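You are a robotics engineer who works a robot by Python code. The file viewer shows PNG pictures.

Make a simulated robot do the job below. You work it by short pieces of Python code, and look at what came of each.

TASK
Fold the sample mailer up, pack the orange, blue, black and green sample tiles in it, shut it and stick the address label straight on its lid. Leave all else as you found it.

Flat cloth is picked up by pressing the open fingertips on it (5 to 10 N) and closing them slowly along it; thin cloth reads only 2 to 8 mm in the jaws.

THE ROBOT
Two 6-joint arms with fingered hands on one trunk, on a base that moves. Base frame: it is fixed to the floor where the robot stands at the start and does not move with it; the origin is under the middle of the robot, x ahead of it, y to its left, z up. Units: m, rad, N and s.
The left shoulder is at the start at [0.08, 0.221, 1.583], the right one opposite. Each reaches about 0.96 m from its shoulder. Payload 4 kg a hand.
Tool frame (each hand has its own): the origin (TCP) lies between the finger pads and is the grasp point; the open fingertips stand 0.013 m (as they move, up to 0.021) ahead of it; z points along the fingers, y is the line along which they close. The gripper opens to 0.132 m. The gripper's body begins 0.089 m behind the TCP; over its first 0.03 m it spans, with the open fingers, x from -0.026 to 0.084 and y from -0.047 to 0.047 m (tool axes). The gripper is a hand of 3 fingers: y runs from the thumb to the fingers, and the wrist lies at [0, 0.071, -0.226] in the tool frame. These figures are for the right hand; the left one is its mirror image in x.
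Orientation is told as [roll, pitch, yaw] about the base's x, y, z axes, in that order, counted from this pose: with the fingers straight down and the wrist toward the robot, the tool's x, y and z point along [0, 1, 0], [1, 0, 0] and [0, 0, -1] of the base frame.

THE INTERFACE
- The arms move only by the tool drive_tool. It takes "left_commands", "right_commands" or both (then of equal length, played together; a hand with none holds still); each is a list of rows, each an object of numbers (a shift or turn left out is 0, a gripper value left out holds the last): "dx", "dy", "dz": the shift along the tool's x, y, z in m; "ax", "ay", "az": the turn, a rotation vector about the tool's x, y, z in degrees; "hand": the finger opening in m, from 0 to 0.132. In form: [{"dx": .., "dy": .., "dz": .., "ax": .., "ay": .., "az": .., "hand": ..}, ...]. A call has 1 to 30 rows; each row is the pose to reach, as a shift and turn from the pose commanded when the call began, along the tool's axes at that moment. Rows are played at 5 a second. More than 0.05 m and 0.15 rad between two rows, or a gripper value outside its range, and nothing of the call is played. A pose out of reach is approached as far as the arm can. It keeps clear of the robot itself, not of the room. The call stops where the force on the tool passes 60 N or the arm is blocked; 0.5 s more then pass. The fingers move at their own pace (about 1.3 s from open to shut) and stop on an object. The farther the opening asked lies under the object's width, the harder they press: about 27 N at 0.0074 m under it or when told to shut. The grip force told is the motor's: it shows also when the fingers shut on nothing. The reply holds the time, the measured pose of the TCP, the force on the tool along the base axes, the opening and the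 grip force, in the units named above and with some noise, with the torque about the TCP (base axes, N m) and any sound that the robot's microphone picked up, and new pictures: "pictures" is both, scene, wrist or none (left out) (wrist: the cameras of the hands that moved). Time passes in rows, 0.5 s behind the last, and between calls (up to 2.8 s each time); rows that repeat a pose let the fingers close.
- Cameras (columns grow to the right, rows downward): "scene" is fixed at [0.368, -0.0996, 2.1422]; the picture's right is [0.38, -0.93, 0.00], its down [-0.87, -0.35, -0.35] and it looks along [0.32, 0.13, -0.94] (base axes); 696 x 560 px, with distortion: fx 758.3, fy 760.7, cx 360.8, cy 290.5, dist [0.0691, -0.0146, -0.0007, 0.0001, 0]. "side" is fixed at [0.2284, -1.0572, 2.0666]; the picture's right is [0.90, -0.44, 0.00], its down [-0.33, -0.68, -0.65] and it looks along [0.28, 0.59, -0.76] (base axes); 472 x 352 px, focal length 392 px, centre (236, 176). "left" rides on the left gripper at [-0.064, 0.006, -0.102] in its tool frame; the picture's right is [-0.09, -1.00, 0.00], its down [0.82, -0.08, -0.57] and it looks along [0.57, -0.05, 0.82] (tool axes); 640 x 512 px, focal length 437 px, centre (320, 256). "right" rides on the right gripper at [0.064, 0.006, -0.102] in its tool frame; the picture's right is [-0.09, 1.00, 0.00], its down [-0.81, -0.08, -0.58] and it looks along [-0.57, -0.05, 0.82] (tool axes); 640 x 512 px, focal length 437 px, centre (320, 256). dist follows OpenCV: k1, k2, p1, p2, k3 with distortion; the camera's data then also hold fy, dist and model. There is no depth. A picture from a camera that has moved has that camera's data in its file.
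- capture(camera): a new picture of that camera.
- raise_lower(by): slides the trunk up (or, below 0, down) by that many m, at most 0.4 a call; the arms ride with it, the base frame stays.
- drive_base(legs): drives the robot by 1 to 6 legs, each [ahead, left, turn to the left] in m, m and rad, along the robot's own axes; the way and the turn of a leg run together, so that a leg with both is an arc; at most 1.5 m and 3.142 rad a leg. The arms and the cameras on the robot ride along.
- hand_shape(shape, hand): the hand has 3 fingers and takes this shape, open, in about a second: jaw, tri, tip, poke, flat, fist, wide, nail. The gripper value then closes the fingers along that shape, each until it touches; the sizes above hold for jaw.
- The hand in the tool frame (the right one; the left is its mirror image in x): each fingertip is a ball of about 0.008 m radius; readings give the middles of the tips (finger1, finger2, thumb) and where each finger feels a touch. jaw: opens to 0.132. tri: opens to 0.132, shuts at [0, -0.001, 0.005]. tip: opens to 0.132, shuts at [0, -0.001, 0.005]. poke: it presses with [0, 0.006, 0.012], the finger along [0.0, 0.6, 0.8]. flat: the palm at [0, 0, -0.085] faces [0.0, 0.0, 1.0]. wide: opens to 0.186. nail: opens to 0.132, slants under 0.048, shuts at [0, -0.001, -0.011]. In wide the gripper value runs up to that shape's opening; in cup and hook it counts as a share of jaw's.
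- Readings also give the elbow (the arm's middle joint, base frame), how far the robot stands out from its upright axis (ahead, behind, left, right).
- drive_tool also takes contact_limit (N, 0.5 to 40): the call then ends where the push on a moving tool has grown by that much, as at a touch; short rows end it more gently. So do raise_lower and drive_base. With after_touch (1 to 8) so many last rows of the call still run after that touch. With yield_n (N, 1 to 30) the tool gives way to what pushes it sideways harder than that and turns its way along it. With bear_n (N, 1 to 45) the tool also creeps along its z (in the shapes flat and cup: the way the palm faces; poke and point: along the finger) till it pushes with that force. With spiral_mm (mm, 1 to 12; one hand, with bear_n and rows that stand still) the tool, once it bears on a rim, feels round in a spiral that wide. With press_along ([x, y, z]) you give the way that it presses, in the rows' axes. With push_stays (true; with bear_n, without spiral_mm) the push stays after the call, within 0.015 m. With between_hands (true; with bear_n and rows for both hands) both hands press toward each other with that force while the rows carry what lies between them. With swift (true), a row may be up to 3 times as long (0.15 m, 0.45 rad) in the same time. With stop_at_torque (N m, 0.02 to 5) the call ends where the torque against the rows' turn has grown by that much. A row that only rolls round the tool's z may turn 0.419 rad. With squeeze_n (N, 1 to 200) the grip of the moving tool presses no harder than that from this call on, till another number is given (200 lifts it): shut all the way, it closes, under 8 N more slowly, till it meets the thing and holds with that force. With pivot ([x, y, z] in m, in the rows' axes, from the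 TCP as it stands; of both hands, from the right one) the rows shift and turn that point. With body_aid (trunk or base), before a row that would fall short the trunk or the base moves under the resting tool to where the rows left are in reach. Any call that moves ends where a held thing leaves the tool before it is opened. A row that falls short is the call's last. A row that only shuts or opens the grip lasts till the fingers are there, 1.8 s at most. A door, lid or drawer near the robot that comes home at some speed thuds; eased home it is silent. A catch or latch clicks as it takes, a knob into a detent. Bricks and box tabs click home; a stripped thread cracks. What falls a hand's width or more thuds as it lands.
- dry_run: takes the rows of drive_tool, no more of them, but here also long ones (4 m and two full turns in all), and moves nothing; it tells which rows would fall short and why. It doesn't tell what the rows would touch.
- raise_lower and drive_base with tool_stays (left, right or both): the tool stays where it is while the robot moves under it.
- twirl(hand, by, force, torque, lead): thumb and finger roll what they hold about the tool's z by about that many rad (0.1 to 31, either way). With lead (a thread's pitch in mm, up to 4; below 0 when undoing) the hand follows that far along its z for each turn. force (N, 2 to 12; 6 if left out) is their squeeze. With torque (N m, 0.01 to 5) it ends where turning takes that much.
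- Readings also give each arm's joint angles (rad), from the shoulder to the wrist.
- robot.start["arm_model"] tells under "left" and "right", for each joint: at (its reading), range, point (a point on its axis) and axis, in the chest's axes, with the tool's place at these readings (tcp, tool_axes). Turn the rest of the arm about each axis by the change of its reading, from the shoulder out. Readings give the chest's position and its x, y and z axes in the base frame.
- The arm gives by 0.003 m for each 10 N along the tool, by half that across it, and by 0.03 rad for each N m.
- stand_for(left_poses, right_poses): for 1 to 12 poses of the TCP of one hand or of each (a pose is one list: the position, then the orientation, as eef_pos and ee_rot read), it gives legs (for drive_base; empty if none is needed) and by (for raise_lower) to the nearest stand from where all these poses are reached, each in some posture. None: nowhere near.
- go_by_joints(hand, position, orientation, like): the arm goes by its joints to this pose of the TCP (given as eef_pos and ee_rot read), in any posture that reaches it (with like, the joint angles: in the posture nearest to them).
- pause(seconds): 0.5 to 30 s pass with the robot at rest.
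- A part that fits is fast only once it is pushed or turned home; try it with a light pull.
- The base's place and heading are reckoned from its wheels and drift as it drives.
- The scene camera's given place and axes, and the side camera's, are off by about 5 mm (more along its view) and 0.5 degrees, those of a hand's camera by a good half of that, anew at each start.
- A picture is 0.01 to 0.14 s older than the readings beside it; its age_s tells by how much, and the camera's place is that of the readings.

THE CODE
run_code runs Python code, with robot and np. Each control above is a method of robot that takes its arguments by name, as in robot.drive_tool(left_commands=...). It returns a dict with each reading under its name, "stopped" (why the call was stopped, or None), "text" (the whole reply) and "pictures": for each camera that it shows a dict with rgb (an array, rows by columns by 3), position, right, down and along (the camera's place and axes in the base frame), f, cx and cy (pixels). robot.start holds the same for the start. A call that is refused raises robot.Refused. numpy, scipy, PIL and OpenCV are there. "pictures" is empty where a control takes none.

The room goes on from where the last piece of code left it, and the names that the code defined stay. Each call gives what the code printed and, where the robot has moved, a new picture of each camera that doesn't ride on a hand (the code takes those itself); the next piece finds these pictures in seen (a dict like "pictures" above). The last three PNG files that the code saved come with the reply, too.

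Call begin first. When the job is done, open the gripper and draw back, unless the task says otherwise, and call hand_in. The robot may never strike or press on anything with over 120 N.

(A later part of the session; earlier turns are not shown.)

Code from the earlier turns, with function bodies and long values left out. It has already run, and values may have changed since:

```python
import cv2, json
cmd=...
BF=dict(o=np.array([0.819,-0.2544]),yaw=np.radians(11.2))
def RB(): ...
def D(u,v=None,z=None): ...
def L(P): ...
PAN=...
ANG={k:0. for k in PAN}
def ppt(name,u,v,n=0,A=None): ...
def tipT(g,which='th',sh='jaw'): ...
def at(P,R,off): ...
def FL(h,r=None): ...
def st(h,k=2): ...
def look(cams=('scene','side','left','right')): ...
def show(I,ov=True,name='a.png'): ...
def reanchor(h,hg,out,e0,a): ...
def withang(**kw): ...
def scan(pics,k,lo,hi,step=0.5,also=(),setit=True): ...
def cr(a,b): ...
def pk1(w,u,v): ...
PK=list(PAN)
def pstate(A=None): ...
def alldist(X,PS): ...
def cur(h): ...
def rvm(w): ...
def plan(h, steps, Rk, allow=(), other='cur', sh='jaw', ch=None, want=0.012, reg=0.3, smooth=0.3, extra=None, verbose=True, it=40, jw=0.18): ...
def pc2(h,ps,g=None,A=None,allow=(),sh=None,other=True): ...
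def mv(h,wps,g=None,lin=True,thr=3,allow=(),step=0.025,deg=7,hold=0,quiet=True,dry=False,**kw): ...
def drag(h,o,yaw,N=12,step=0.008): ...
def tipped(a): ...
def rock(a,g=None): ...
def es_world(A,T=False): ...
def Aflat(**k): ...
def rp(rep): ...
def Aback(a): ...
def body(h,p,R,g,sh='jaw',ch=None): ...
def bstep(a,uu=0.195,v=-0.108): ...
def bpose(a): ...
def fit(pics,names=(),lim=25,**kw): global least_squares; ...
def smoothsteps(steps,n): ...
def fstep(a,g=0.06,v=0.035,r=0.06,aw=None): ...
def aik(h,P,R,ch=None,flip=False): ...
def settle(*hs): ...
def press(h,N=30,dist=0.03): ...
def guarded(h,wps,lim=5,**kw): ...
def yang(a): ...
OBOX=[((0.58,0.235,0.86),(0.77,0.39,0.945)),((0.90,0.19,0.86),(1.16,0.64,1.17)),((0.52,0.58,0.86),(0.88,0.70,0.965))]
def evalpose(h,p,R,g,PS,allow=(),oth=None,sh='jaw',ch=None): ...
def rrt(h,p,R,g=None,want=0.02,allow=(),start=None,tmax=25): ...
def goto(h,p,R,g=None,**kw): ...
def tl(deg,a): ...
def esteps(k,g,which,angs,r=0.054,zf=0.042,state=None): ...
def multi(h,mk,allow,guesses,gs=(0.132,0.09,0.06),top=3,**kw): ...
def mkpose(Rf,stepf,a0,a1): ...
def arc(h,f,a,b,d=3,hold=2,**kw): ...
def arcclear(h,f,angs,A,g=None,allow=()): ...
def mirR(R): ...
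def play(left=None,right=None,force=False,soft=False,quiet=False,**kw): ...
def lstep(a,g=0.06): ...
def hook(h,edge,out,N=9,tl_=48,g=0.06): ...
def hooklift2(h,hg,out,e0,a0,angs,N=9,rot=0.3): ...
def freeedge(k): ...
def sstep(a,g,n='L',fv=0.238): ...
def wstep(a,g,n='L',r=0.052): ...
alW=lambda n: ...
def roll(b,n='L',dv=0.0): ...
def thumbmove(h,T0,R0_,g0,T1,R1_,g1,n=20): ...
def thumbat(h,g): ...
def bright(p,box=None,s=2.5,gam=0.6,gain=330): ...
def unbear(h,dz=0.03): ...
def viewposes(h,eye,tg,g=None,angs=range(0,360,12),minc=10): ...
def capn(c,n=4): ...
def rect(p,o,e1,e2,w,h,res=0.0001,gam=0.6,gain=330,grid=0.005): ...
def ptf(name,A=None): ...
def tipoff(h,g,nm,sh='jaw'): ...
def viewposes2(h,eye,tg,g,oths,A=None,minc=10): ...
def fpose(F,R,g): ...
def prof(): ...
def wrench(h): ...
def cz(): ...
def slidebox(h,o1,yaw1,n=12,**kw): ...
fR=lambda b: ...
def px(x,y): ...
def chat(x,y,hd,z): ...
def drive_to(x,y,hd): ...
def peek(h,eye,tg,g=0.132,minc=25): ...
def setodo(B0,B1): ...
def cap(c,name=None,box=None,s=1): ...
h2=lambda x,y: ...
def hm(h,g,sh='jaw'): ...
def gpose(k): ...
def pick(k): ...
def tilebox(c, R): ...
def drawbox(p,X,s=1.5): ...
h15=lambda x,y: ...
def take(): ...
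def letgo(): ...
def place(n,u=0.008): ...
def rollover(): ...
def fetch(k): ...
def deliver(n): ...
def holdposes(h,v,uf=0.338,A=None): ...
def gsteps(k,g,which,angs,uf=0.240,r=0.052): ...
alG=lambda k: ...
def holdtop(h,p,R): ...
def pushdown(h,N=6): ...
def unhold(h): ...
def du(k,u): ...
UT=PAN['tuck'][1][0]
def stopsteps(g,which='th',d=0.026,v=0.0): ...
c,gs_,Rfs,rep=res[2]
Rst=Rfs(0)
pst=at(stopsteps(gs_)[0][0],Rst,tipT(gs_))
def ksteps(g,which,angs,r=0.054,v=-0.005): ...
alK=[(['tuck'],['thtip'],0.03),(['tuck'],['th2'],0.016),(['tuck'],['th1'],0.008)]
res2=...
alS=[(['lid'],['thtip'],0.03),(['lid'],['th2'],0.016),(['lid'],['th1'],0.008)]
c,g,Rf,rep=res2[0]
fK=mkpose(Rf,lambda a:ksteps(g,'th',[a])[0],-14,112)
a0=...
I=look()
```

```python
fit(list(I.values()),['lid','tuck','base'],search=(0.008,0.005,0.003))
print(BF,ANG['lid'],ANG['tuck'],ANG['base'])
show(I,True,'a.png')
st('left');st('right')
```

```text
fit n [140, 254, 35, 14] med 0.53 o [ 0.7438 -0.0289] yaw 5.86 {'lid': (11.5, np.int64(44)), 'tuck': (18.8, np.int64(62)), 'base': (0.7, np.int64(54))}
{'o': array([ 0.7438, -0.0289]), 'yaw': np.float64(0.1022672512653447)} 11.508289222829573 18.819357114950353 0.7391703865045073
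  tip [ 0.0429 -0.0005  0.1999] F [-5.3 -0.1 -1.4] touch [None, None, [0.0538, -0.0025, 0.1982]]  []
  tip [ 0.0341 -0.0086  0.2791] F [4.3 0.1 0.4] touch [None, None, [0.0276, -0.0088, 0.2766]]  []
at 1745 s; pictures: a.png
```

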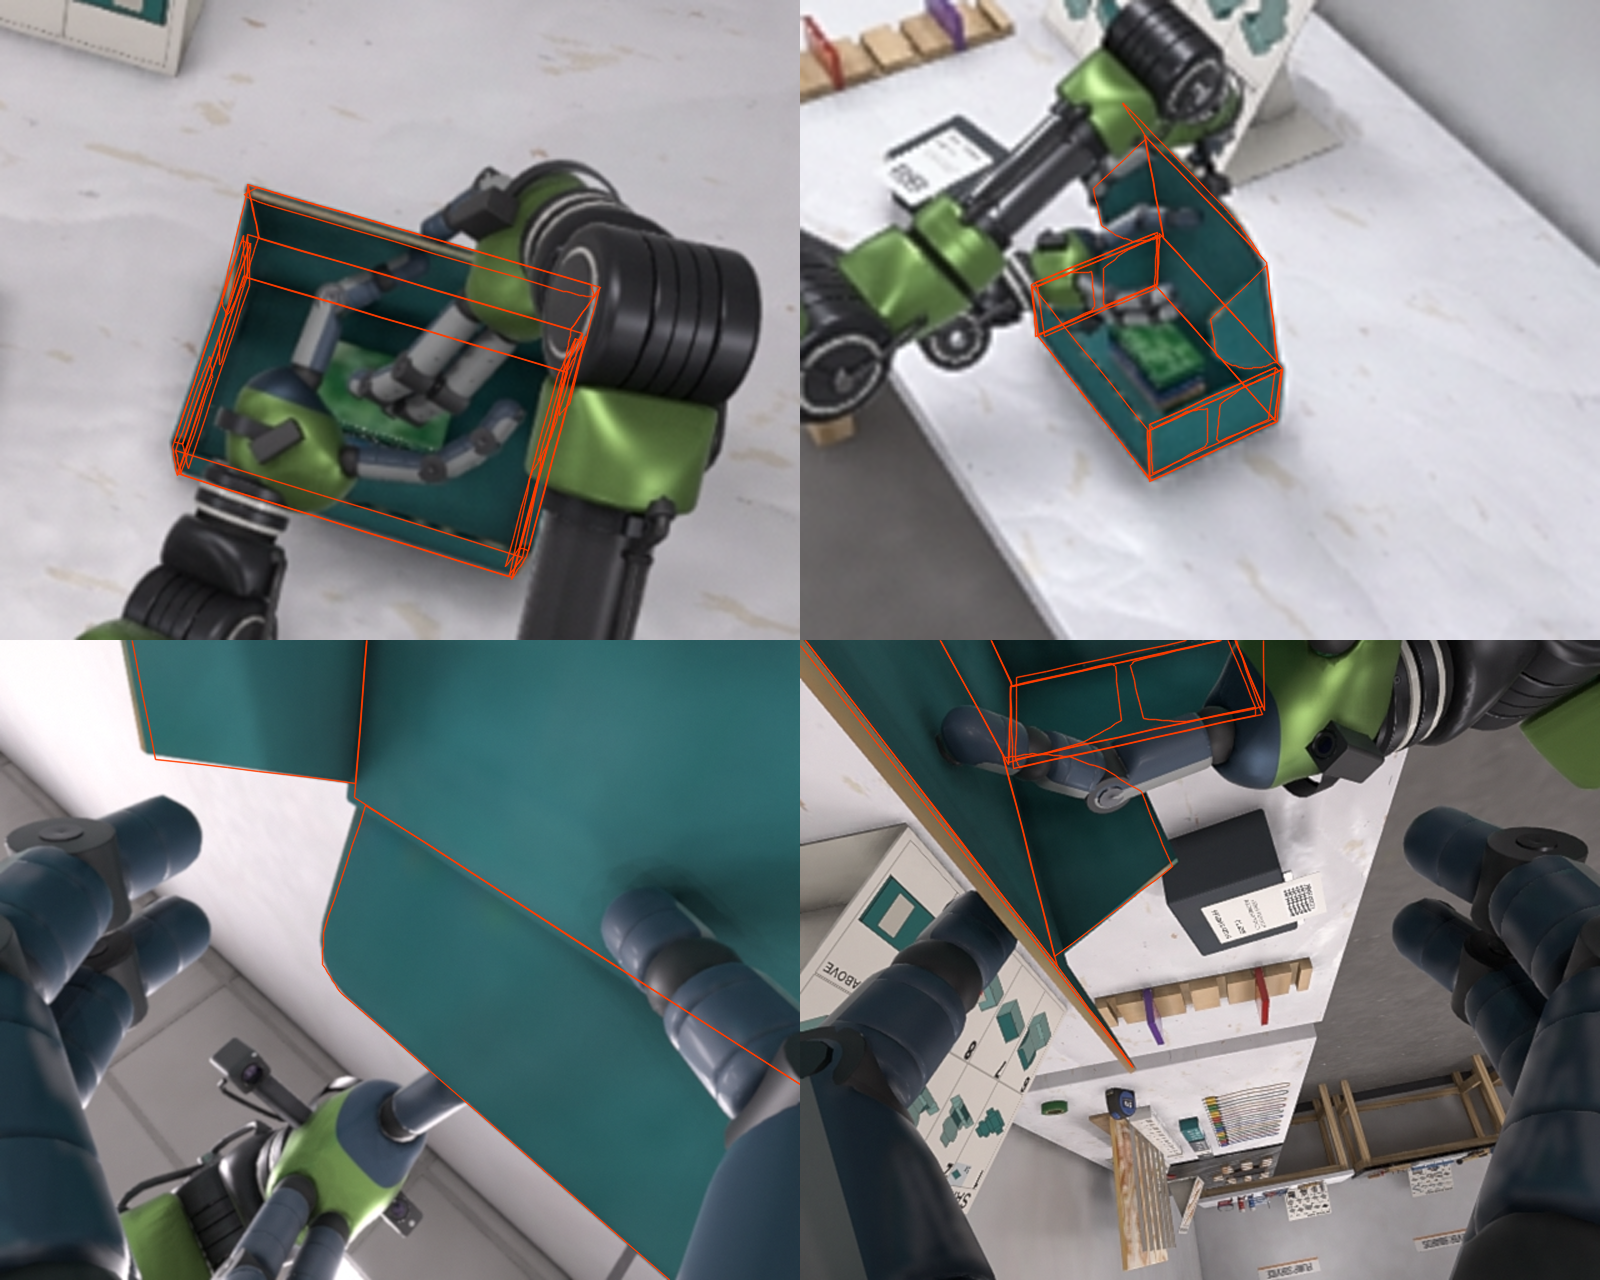

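```python
ANG['base']=0
cur_p=cmd['right'][0]
print([(a,np.round(np.linalg.norm(fK(a)[0]-cur_p)*1000,1)) for a in range(18,34,2)])
for a in (30,45,60,75,90,100,106,112,118):
    A=withang(tuck=a-4);PS=pstate(A);p,R=fK(a)
    e=evalpose('right',p,R,g,PS,alK,body('left',*cur('left'))[:2])
    e2=evalpose('left',*cmd['left'],gs_,PS,alS)
    d=e2[0][PK.index('tuck')];nm=body('left',*cur('left'))[2]
    print(a,e[1],e[3].min().round(2),'| left',e2[1],'tuck',round(d.min()*1000,1),nm[d.argmin()])
```

```text
[(18, np.float64(7.5)), (20, np.float64(5.8)), (22, np.float64(4.3)), (24, np.float64(3.4)), (26, np.float64(3.4)), (28, np.float64(4.5)), (30, np.float64(6.0)), (32, np.float64(7.7))]
30 (14.5, 'tuck', 'th2') 0.22 | left (3.8, 'front', 'cam') tuck 18.6 thtip
45 (15.1, 'tuck', 'th2') 0.22 | left (3.8, 'front', 'cam') tuck 18.6 thtip
60 (15.5, 'tuck', 'th2') 0.21 | left (3.8, 'front', 'cam') tuck 18.6 thtip
75 (15.6, 'tuck', 'th2') 0.2 | left (3.8, 'front', 'cam') tuck 17.7 thtip
90 (15.5, 'tuck', 'th2') 0.19 | left (3.8, 'front', 'cam') tuck 13.5 f2tip
100 (14.0, 'other', 'thtip') 0.18 | left (3.8, 'front', 'cam') tuck 9.8 f2tip
106 (10.4, 'other', 'thtip') 0.18 | left (3.8, 'front', 'cam') tuck 9.5 th2
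112 (6.9, 'other', 'thtip') 0.17 | left (2.6, 'tuck', 'th0') tuck 2.6 th0
118 (3.6, 'other', 'thtip') 0.17 | left (-4.8, 'tuck', 'th0') tuck -4.8 th0
at 1745 s; pictures: none, as the robot has not moved
```

```python
a0=26
for a in (38,52,66):
    arc('right',fK,a0,a,3,2);a0=a
    print(a);st('right');st('left')
ANG['tuck']=60
I=look();fit(list(I.values()),['lid','tuck'],search=(0.008,0.005,0.003));show(I,True,'a.png')
```

```text
38
  tip [ 0.0251 -0.0054  0.2721] F [ 4.1 -0.7  3. ] touch [None, None, [0.0198, -0.0048, 0.269]]  []
  tip [0.0424 0.0008 0.2001] F [-4.5  1.  -3.2] touch [None, None, [0.0532, -0.0008, 0.2]]  []
52
  tip [ 0.0156 -0.0082  0.2636] F [ 3.6 -1.   4.3] touch [None, None, [0.01, -0.0078, 0.2571]]  []
  tip [0.0411 0.0005 0.2006] F [-4.4  0.6 -3. ] touch [None, None, [0.0514, -0.0004, 0.2036]]  []
66
  tip [ 0.0094 -0.0076  0.2527] F [ 2.4 -0.3  5.5] touch [None, None, [0.0109, -0.0078, 0.2427]]  []
  tip [0.041  0.0001 0.2007] F [-4.7  0.9 -3.3] touch [None, None, [0.0517, -0.0011, 0.2022]]  []
fit n [108, 258, 21, 43] med 0.5 o [ 0.7532 -0.0252] yaw 5.75 {'lid': (17.5, np.int64(63)), 'tuck': (52.2, np.int64(71))}
at 1750 s; pictures: scene, side, a.png
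```

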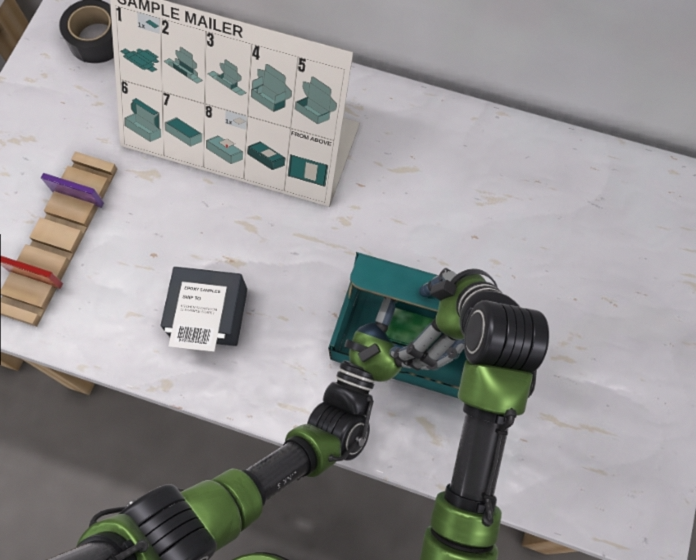

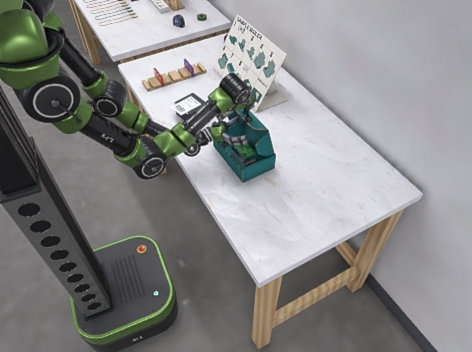

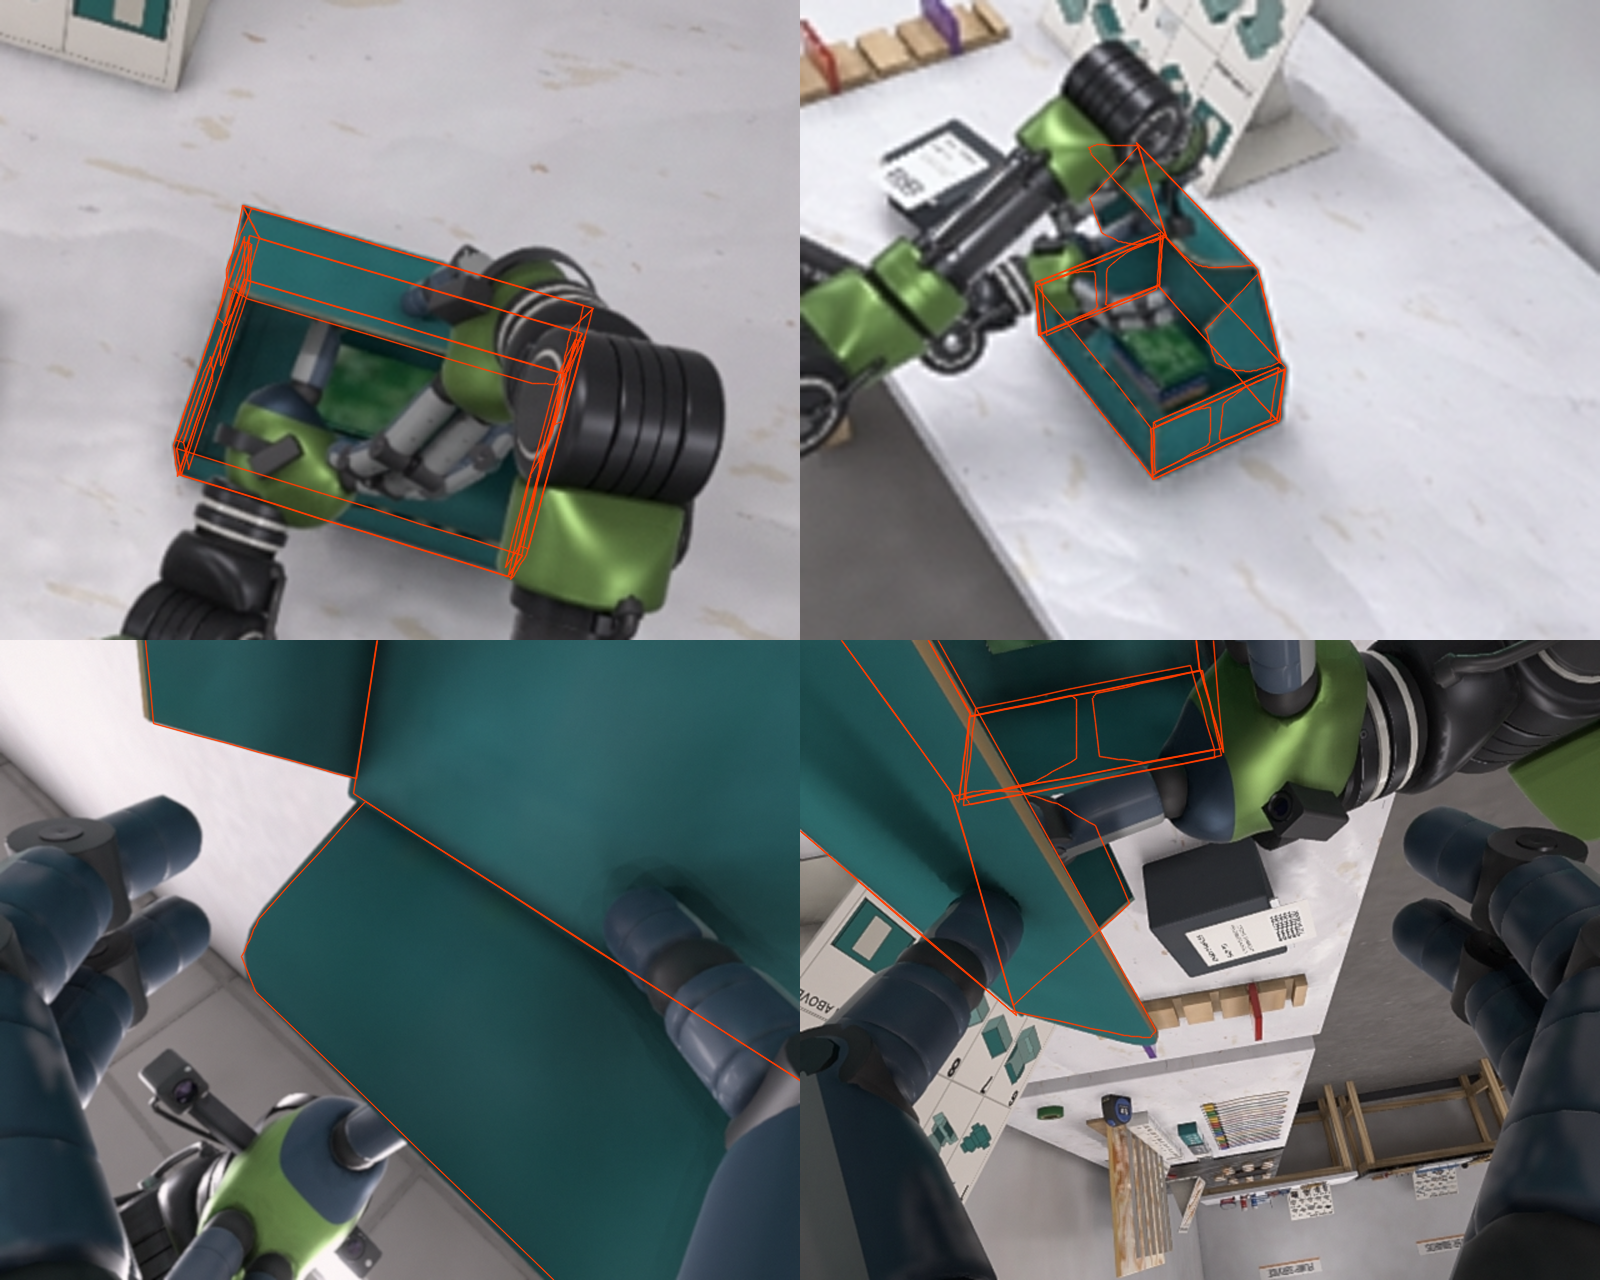

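```python
def chk(angs,lag=7):
    cur_p=cmd['right'][0];aa=np.arange(20,125,1.);dd=[np.linalg.norm(fK(a)[0]-cur_p) for a in aa];print('nearest',aa[np.argmin(dd)],round(min(dd)*1000,1))
    for a in angs:
        A=withang(tuck=a-lag);PS=pstate(A);p,R=fK(a)
        e=evalpose('right',p,R,g,PS,alK,body('left',*cur('left'))[:2])
        e2=evalpose('left',*cmd['left'],gs_,PS,alS)
        d=e2[0][PK.index('tuck')];nm=body('left',*cur('left'))[2]
        print(a,e[1],e[3].min().round(2),'| left',e2[1],'tuck',round(d.min()*1000,1),nm[d.argmin()])
chk((70,80,90,100,106,112))
for k in ('wingL','wingR','tuck','lid','inL','inR','topL','sideL','front','back'):
    print(k,PAN[k][0],PAN[k][1],PAN[k][2],np.round(np.array(PAN[k][3]),4).tolist())
for k in ('wingL','wingR','inL','inR'):
    print(k,np.round([ppt(k,u,v) for u,v in PAN[k][3]],4).tolist())
```

```text
nearest 54.0 4.6
70 (12.8, 'tuck', 'th2') 0.21 | left (-3.0, 'front', 'cam') tuck 13.6 thtip
80 (12.7, 'tuck', 'th2') 0.2 | left (-3.0, 'front', 'cam') tuck 13.0 thtip
90 (12.5, 'tuck', 'th2') 0.19 | left (-3.0, 'front', 'cam') tuck 4.9 f2tip
100 (12.2, 'tuck', 'th2') 0.19 | left (-3.0, 'front', 'cam') tuck 5.2 f2tip
106 (9.1, 'other', 'thtip') 0.18 | left (-3.0, 'front', 'cam') tuck 4.4 th0
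112 (5.6, 'other', 'f1tip') 0.17 | left (-3.0, 'front', 'cam') tuck -2.5 th0
wingL lid (np.float64(0.0), np.float64(0.10879)) (0, 1) [[0.1553, 0.1088], [0.1603, 0.1256], [0.1734, 0.1454], [0.1934, 0.1622], [0.2185, 0.176], [0.2725, 0.176], [0.2972, 0.1088]]
wingR lid (np.float64(0.0), np.float64(-0.10879)) (0, -1) [[0.1553, -0.1088], [0.1603, -0.1256], [0.1734, -0.1454], [0.1934, -0.1622], [0.2185, -0.176], [0.2725, -0.176], [0.2972, -0.1088]]
tuck lid (np.float64(0.30266699999999996), np.float64(0.0)) (1, 0) [[0.3027, -0.1029], [0.3027, 0.1029], [0.3563, 0.1029], [0.369, 0.0979], [0.3739, 0.0851], [0.3739, -0.0851], [0.369, -0.0979], [0.3563, -0.1029]]
lid back (np.float64(0.152306), np.float64(0.0)) (1, 0) [[0.1523, -0.1088], [0.1523, 0.1088], [0.3027, 0.1088], [0.3027, -0.1088]]
inL topL (np.float64(0.0), np.float64(0.20274499999999998)) (0, 1) [[-0.0732, 0.2027], [0.0732, 0.2027], [0.0702, 0.2789], [-0.0702, 0.2789]]
inR topR (np.float64(0.0), np.float64(-0.20274499999999998)) (0, -1) [[-0.0732, -0.2027], [0.0732, -0.2027], [0.0702, -0.2789], [-0.0702, -0.2789]]
topL sideL (np.float64(0.0), np.float64(0.196811)) (0, 1) [[-0.0732, 0.1968], [0.0732, 0.1968], [0.0732, 0.2027], [-0.0732, 0.2027]]
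sideL base (np.float64(0.0), np.float64(0.11917449999999999)) (0, 1) [[-0.0771, 0.1192], [0.0771, 0.1192], [0.0771, 0.1968], [-0.0771, 0.1968]]
front base (np.float64(-0.0756585), np.float64(0.0)) (-1, 0) [[-0.0757, -0.1167], [-0.0757, 0.1167], [-0.1533, 0.1167], [-0.1533, -0.1167]]
back base (np.float64(0.0756585), np.float64(0.0)) (1, 0) [[0.0757, -0.1167], [0.0757, 0.1167], [0.1523, 0.1167], [0.1523, -0.1167]]
wingL [[0.0782, 0.1088, 0.0804], [0.0607, 0.1082, 0.0809], [0.0382, 0.1075, 0.0884], [0.0168, 0.1069, 0.1035], [-0.0031, 0.1064, 0.1242], [-0.017, 0.1064, 0.1763], [0.0415, 0.1088, 0.2176]]
wingR [[0.0782, -0.1088, 0.0804], [0.0607, -0.1095, 0.0809], [0.0382, -0.1104, 0.0884], [0.0168, -0.1111, 0.1035], [-0.003, -0.1117, 0.1242], [-0.017, -0.1117, 0.1763], [0.0415, -0.1088, 0.2176]]
inL [[-0.0732, 0.1132, 0.0786], [0.0732, 0.1132, 0.0786], [0.0702, 0.1132, 0.0025], [-0.0702, 0.1132, 0.0025]]
inR [[-0.0732, -0.1132, 0.0786], [0.0732, -0.1132, 0.0786], [0.0702, -0.1132, 0.0025], [-0.0702, -0.1132, 0.0025]]
at 1750 s; pictures: none, as the robot has not moved
```

```python
pL,RL=cmd['left'];tipL=L(pL+RL@tipT(gs_,'th'));print(tipL)
steps=[(tipL,tipT(gs_,'th'),gs_,withang(tuck=a)) for a in (52,70,85,100,110)]
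pe,Re=fK(116)
Rf2,c2,rep2=plan('left',steps,[RL],alS+[(['tuck'],['thtip'],0.004)],other=(pe,Re,g),want=0.010,reg=0.6,jw=0.12);rp(rep2)
R2=Rf2(0);print(np.degrees(cv2.Rodrigues(R2@RL.T)[0].ravel()@RB()).round(1))
```

```text
[ 0.0341 -0.005   0.201 ]
cost 11.88 worst ((-5.8, 'tuck', 'th0'), 4) joint (np.float64(0.08), 3, 0)
   z [ 0.59 -0.74  0.31] y [-0.74 -0.65 -0.14]
[(0.9, 'front', 'cam', 0.08, 3), (0.9, 'front', 'cam', 0.08, 3), (0.9, 'front', 'cam', 0.08, 3), (0.9, 'front', 'cam', 0.08, 3), (-5.8, 'tuck', 'th0', 0.08, 3)]
[ 1.9 -3.3 -5.7]
at 1750 s; pictures: none, as the robot has not moved
```

```python
a0=55
for a in (66,76,86):
    arc('right',fK,a0,a,3,2);a0=a
    print(a);st('right');st('left')
ANG['tuck']=80
I=look();fit(list(I.values()),['lid','tuck'],search=(0.008,0.005,0.003));show(I,True,'a.png')
```

```text
66
  tip [-0.008  -0.0068  0.2452] F [ 3.5 -1.5  4.8] touch [None, None, [-0.0037, -0.0066, 0.2336]]  []
  tip [ 0.0329 -0.003   0.201 ] F [-5.2  0.4 -3. ] touch [None, None, [0.0436, -0.0047, 0.2029]]  []
76
  tip [-0.0119 -0.0067  0.2365] F [1.4 0.  4.8] touch [None, None, [-0.0074, -0.0059, 0.2259]]  []
  tip [ 0.0339 -0.0035  0.1992] F [-3.1 -0.3 -2.7] touch [None, None, [0.0445, -0.0062, 0.1989]]  []
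86
  tip [-0.0108 -0.0052  0.2248] F [ 0.8 -0.1  4.6] touch [None, None, [-0.007, -0.0052, 0.2143]]  []
  tip [ 0.0335 -0.0039  0.2004] F [-2.7  0.1 -1.9] touch [None, None, [0.0454, -0.0061, 0.1992]]  []
fit n [144, 257, 25, 33] med 0.47 o [ 0.753 -0.025] yaw 5.99 {'lid': (16.3, np.int64(71)), 'tuck': (85.2, np.int64(68))}
at 1755 s; pictures: scene, side, a.png
```

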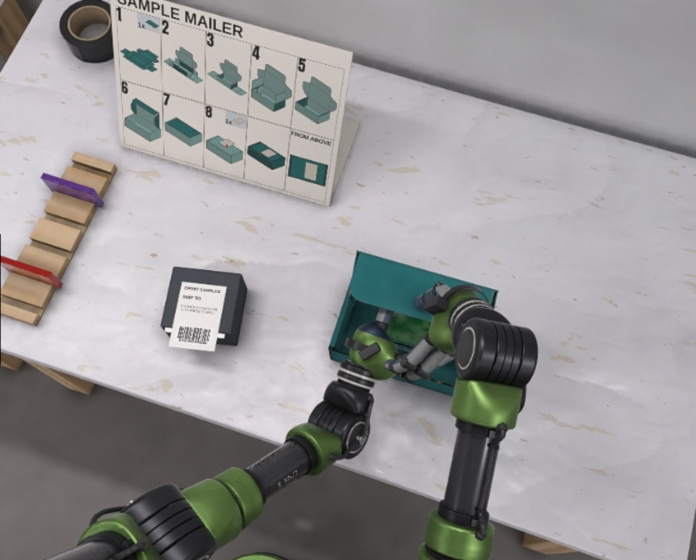

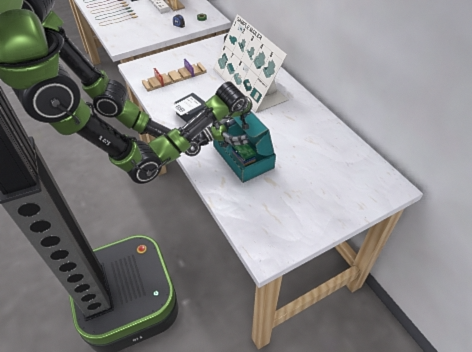

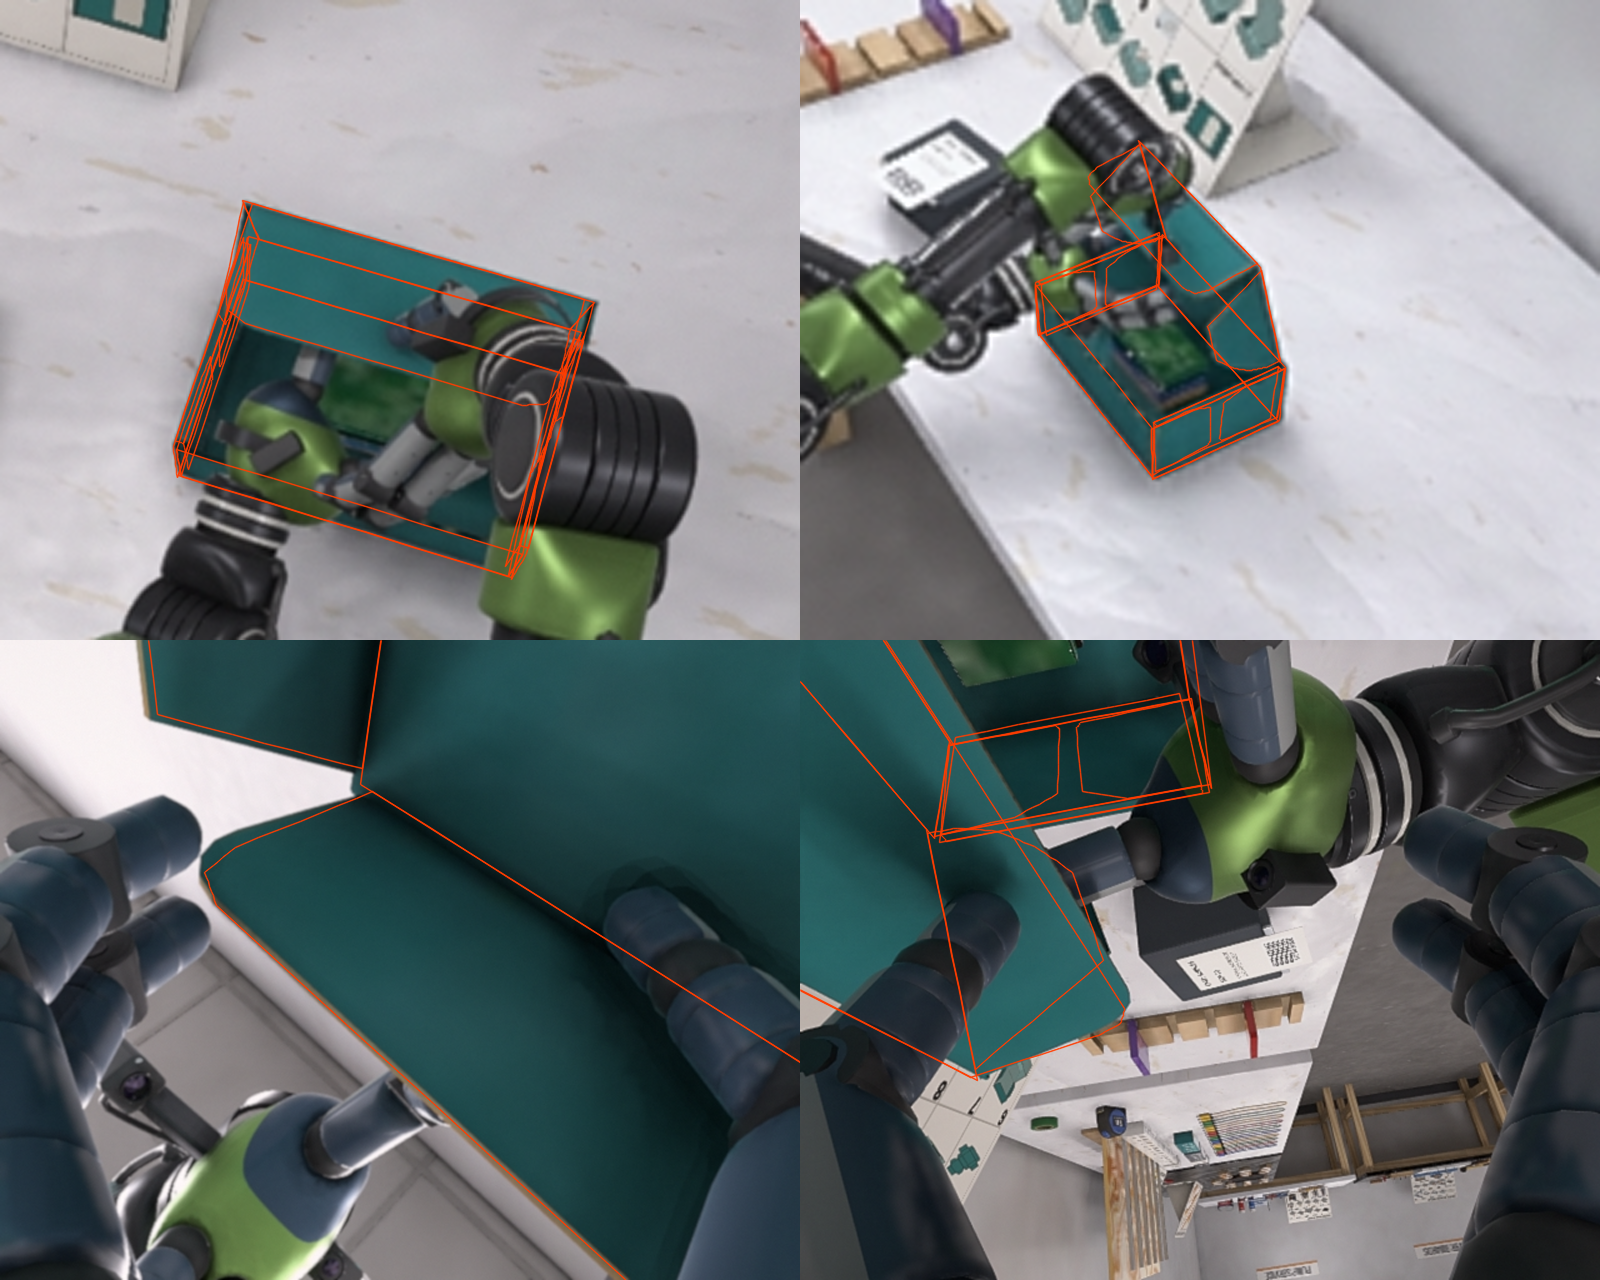

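```python
chk((90,96,100,104,108),lag=1)
a0=87
for a in (94,99,104):
    arc('right',fK,a0,a,3,2);a0=a
    print(a);st('right');st('left')
    if FL('right')[2]>8: break
ANG['tuck']=a0-1
I=look();fit(list(I.values()),['lid','tuck'],search=(0.008,0.005,0.003));show(I,True,'a.png')
```

```text
nearest 88.0 3.1
90 (16.5, 'other', 'thtip') 0.19 | left (-2.9, 'front', 'cam') tuck 6.8 f2tip
96 (13.0, 'other', 'thtip') 0.19 | left (-2.9, 'front', 'cam') tuck 8.8 f2tip
100 (10.7, 'other', 'thtip') 0.19 | left (-2.9, 'front', 'cam') tuck 6.4 th0
104 (8.4, 'other', 'thtip') 0.18 | left (-2.9, 'front', 'cam') tuck 1.9 th0
108 (6.3, 'other', 'thtip') 0.18 | left (-2.9, 'front', 'cam') tuck -2.7 th0
94
  tip [-0.0089 -0.0055  0.2185] F [-0.2  0.3  4.2] touch [None, None, [-0.005, -0.006, 0.2084]]  []
  tip [ 0.0353 -0.0057  0.2026] F [-1.3  0.3 -0.7] touch [None, None, [0.0466, -0.0078, 0.202]]  []
99
  tip [-0.0085 -0.0057  0.2135] F [-0.3 -0.2  4.2] touch [None, None, [-0.0038, -0.006, 0.2027]]  []
  tip [ 0.0343 -0.0051  0.2024] F [-0.3  0.3 -0.3] touch [None, None, [0.0463, -0.0084, 0.2012]]  []
104
  tip [-0.0063 -0.0055  0.212 ] F [-1.7 -0.5  8. ] touch [None, None, [-0.001, -0.0058, 0.2009]]  []
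  tip [ 0.0354 -0.0052  0.2027] F [ 0.1 -0.1 -3.1] touch [None, None, [-0.0213, 0.0377, 0.1879]]  []
fit n [144, 251, 14, 43] med 0.48 o [ 0.7534 -0.0246] yaw 6.25 {'lid': (16.4, np.int64(69)), 'tuck': (101.0, np.int64(61))}
at 1758 s; pictures: scene, side, a.png
```

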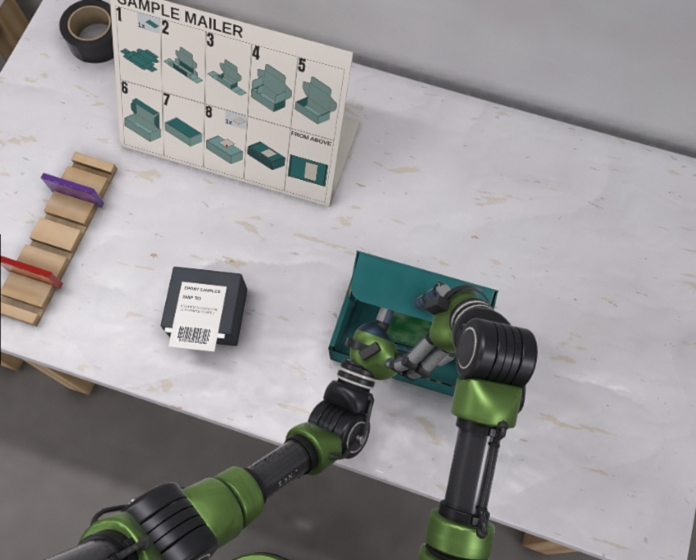

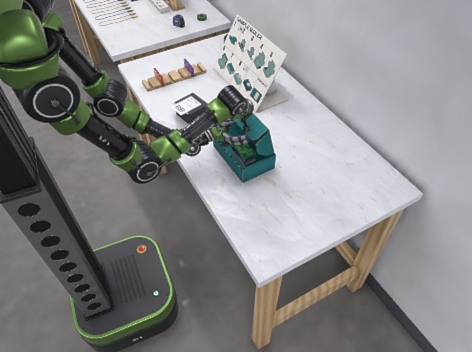

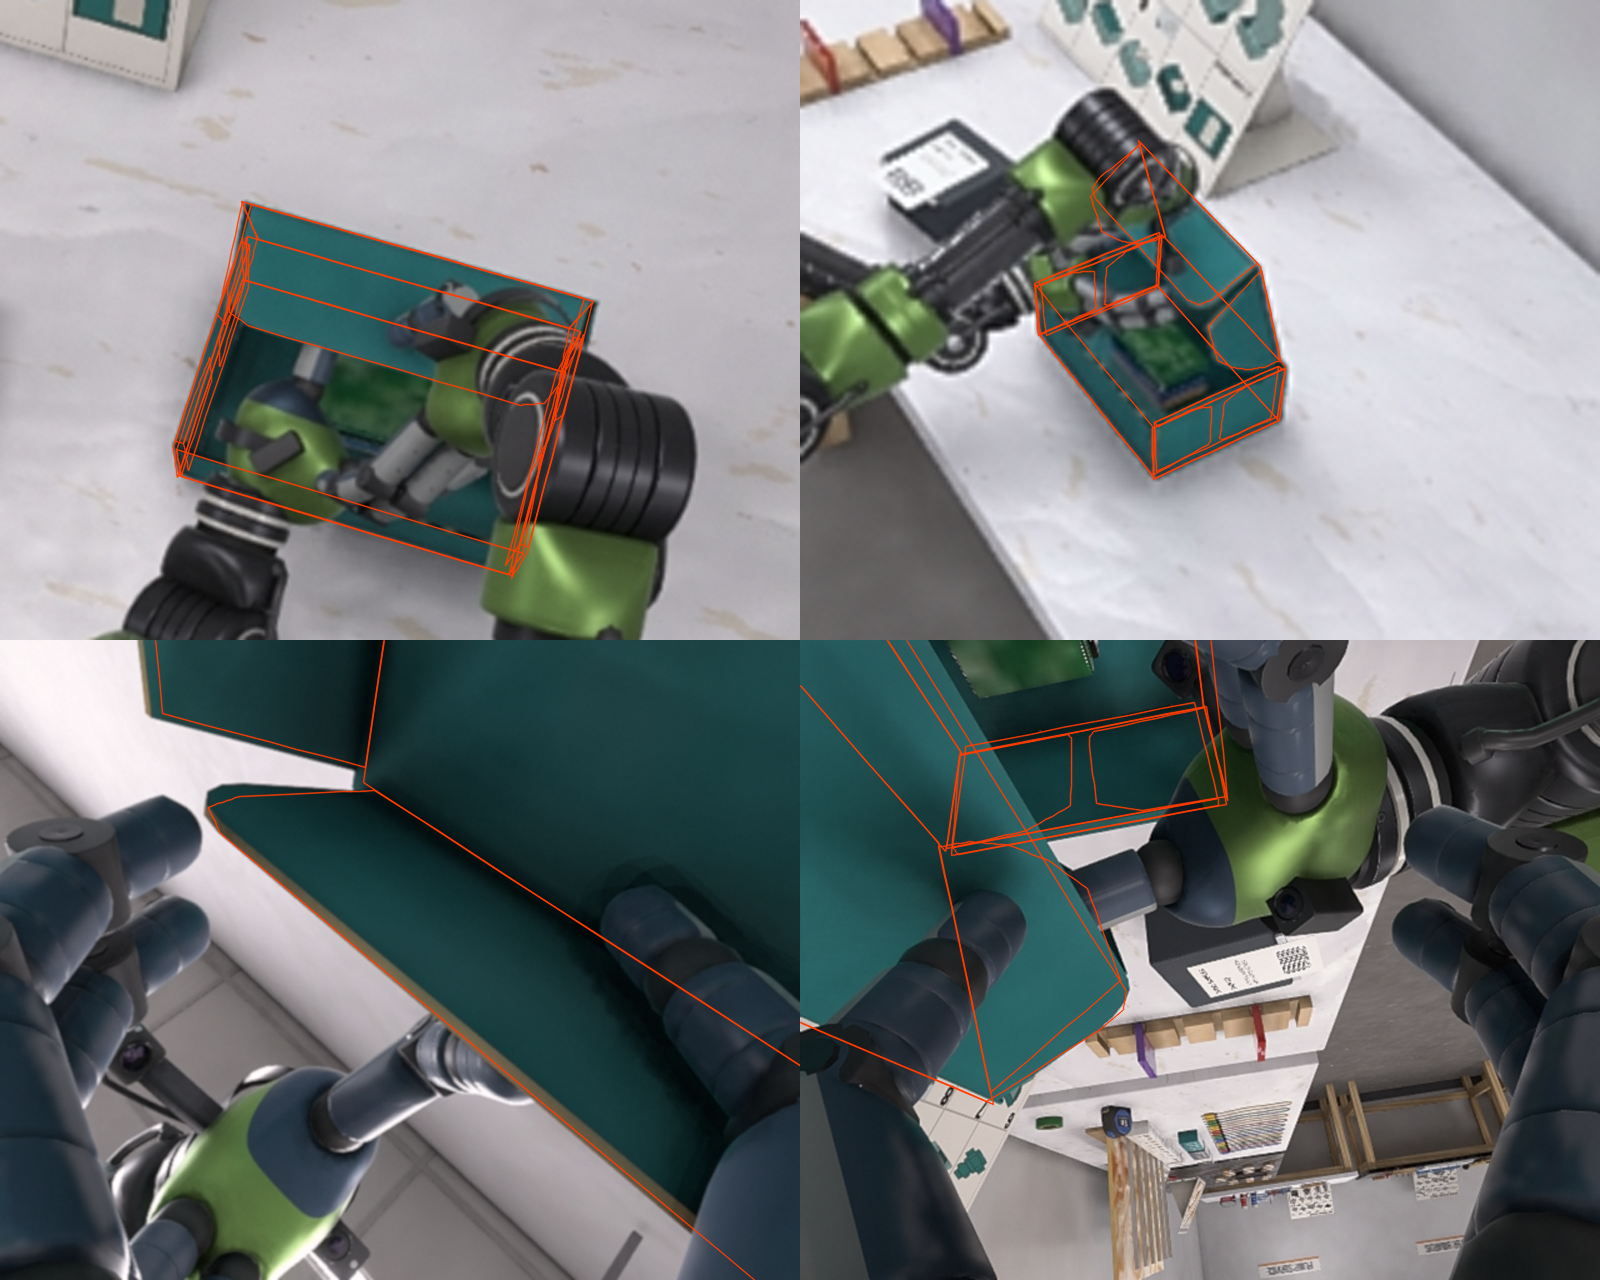

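```python
def fKL(lid,tuck,r=0.052):
    R=Rf(float(np.clip((tuck+14)/126,0,1)));P=ppt('tuck',UT+r,-0.005,-0.009,withang(lid=lid,tuck=tuck));return at(P,R,tipT(g,'th')),R
def seg(a,b,n):
    ps=[fKL(*(np.array(a)+(np.array(b)-np.array(a))*(i+1)/n)) for i in range(n)];return play(right=ps+[ps[-1]],quiet=True)
way=[(16.4,103),(15,90),(11,78),(7,66),(4,54),(3,40)]
for a,b in zip(way,way[1:]):
    seg(a,b,5);print(b);st('right');st('left')
ANG['tuck']=67;ANG['lid']=4
I=look();fit(list(I.values()),['lid','tuck'],search=(0.012,0.008,0.005,0.003));show(I,True,'a.png')
```

```text
(15, 90)
  tip [-0.0047 -0.0064  0.2232] F [0.1 0.7 1.7] touch [None, None, [0.0007, -0.0066, 0.2128]]  []
  tip [ 0.0338 -0.0058  0.2032] F [1.  0.9 0.1] touch [None, None, None]  []
(11, 78)
  tip [ 0.0073 -0.0057  0.2393] F [ 0.6 -0.3  0. ] touch [None, None, [0.0112, -0.0059, 0.2285]]  []
  tip [ 0.0338 -0.0059  0.2031] F [-0.5 -0.3  0.2] touch [None, None, None]  []
(7, 66)
  tip [ 0.0228 -0.0056  0.2549] F [-0.5 -0.9  0.3] touch [None, None, None]  []
  tip [ 0.0339 -0.0058  0.203 ] F [0.5 0.1 1.3] touch [None, None, None]  []
(4, 54)
  tip [ 0.0386 -0.0054  0.2666] F [-0.9 -0.2 -0.8] touch [None, None, None]  []
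  tip [ 0.034  -0.0058  0.203 ] F [-0.1  0.3  0.2] touch [None, None, None]  []
(3, 40)
  tip [ 0.0523 -0.0037  0.2732] F [-0.9 -0.7  0.4] touch [None, None, None]  []
  tip [ 0.0339 -0.0058  0.203 ] F [-0.4  0.2 -0.1] touch [None, None, None]  []
fit n [141, 277, 36, 47] med 0.49 o [ 0.7531 -0.0255] yaw 6.25 {'lid': (8.0, np.int64(78)), 'tuck': (73.3, np.int64(90))}
at 1766 s; pictures: scene, side, a.png
```

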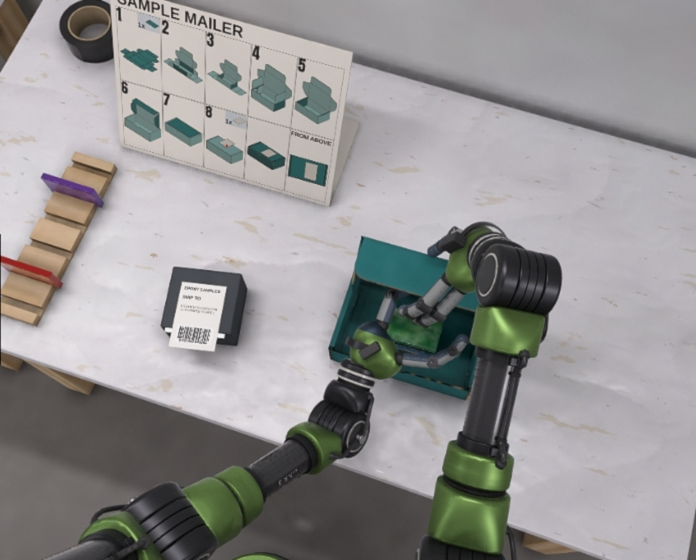

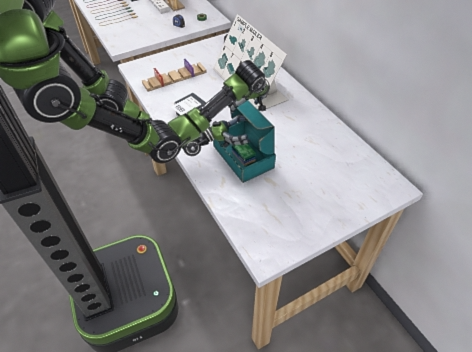

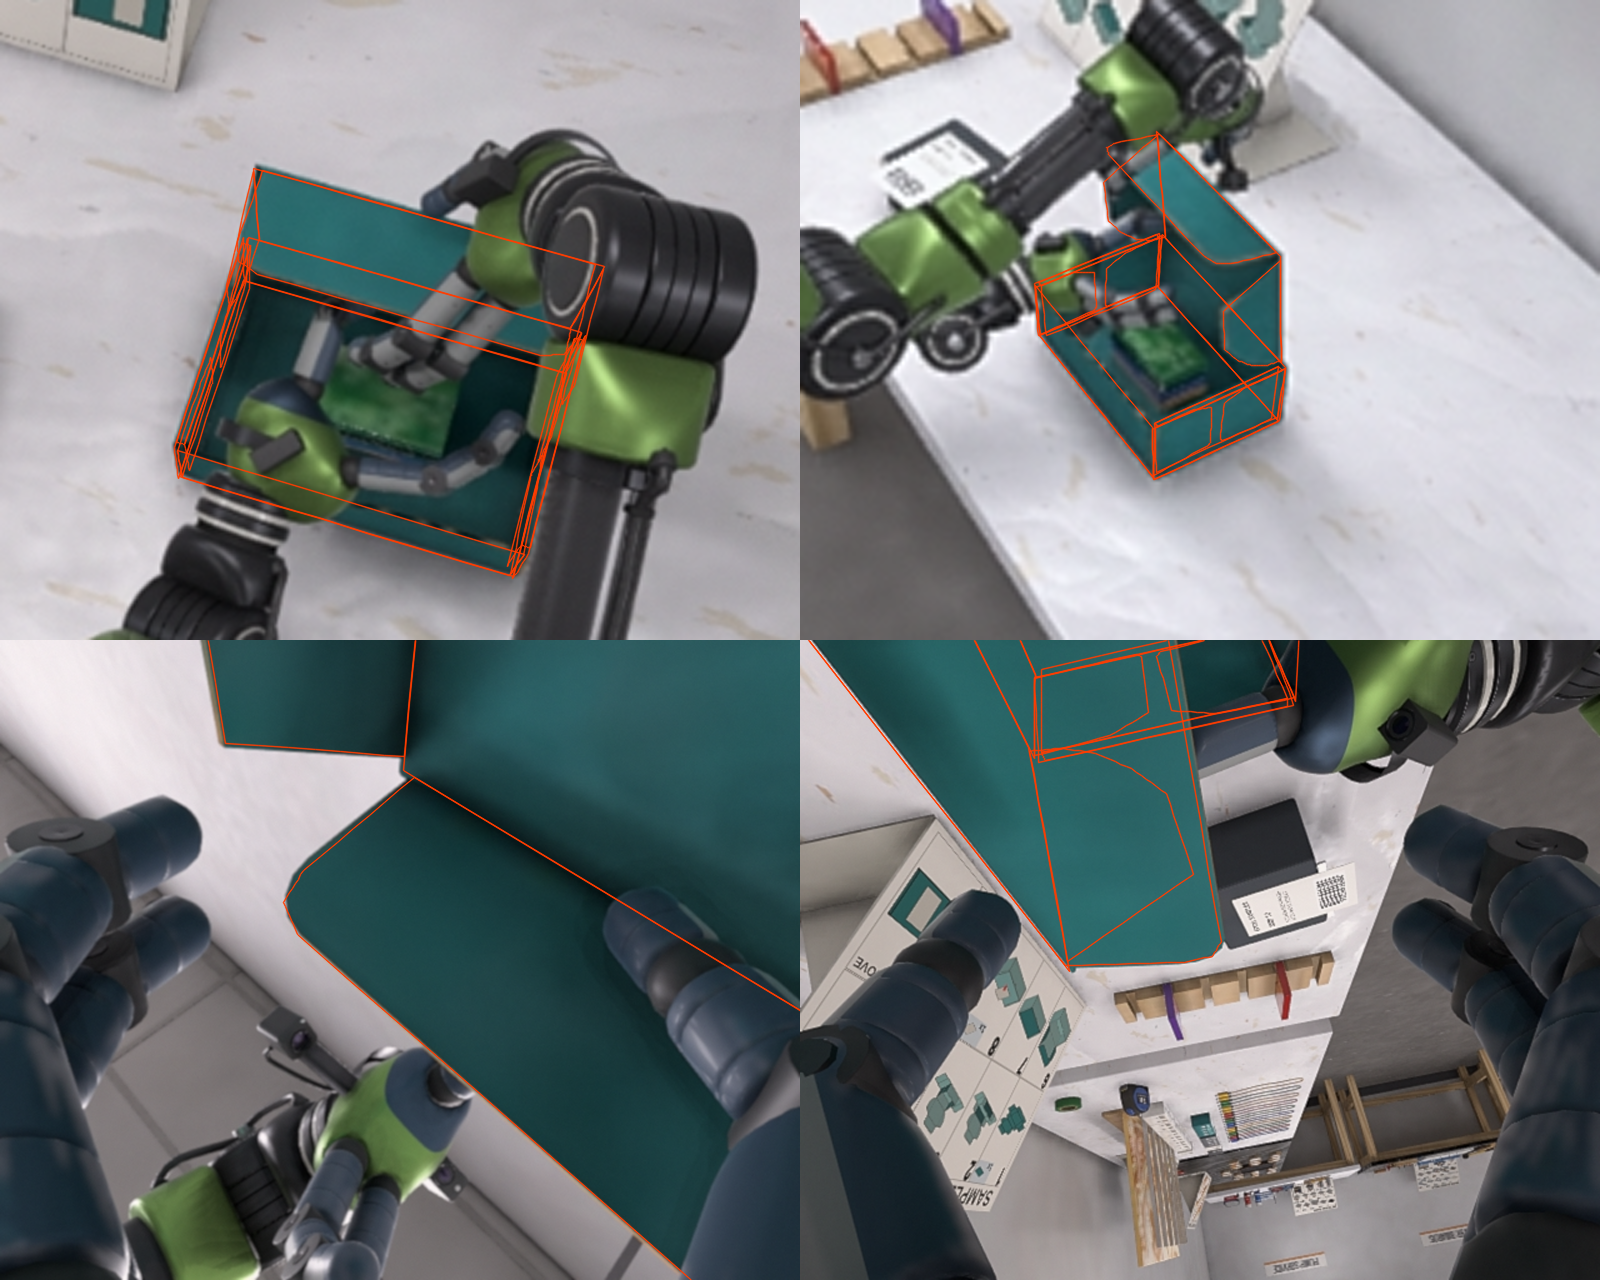

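```python
p,R=cmd['right'];mv('right',[(p+D(0.0,-0.02,0.04),R)]);settle('right')
p,R=cmd['left']
for d in [(-0.01,0,0.008),(-0.04,0.01,0.012),(-0.075,0.03,0.014)]:
    e=evalpose('left',p+D(d),R,gs_,pstate(),(),body('right',*cur('right'))[:2]);print(d,e[1],e[3].round(2))
print(OBOX)
```

```text
(-0.01, 0, 0.008) (1.3, 'front', 'cam') [1.41 1.43 0.79 0.3  0.35 1.03 1.84]
(-0.04, 0.01, 0.012) (16.9, 'front', 'cam') [1.39 1.31 0.61 0.55 0.4  1.07 1.91]
(-0.075, 0.03, 0.014) (35.2, 'tuck', 'thtip') [1.38 1.18 0.46 0.84 0.43 1.1  1.95]
[((np.float64(0.5765531271199007), np.float64(0.24830808792475806), np.float64(0.86)), (np.float64(0.7665531271199008), np.float64(0.4033080879247581), np.float64(0.945))), ((np.float64(0.8956080939599195), np.float64(0.20652625313733292), np.float64(0.86)), (np.float64(1.1556080939599194), np.float64(0.6565262531373328), np.float64(1.17))), ((np.float64(0.5138068774550285), np.float64(0.5683863969723097), np.float64(0.86)), (np.float64(0.8438068774550285), np.float64(0.6883863969723097), np.float64(0.935))), ((np.float64(0.6773452818492458), np.float64(-0.07636770179077801), np.float64(0.86)), (np.float64(0.7443282889558585), np.float64(0.03243614354088055), np.float64(0.905)))]
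at 1767 s; pictures: scene, side
```

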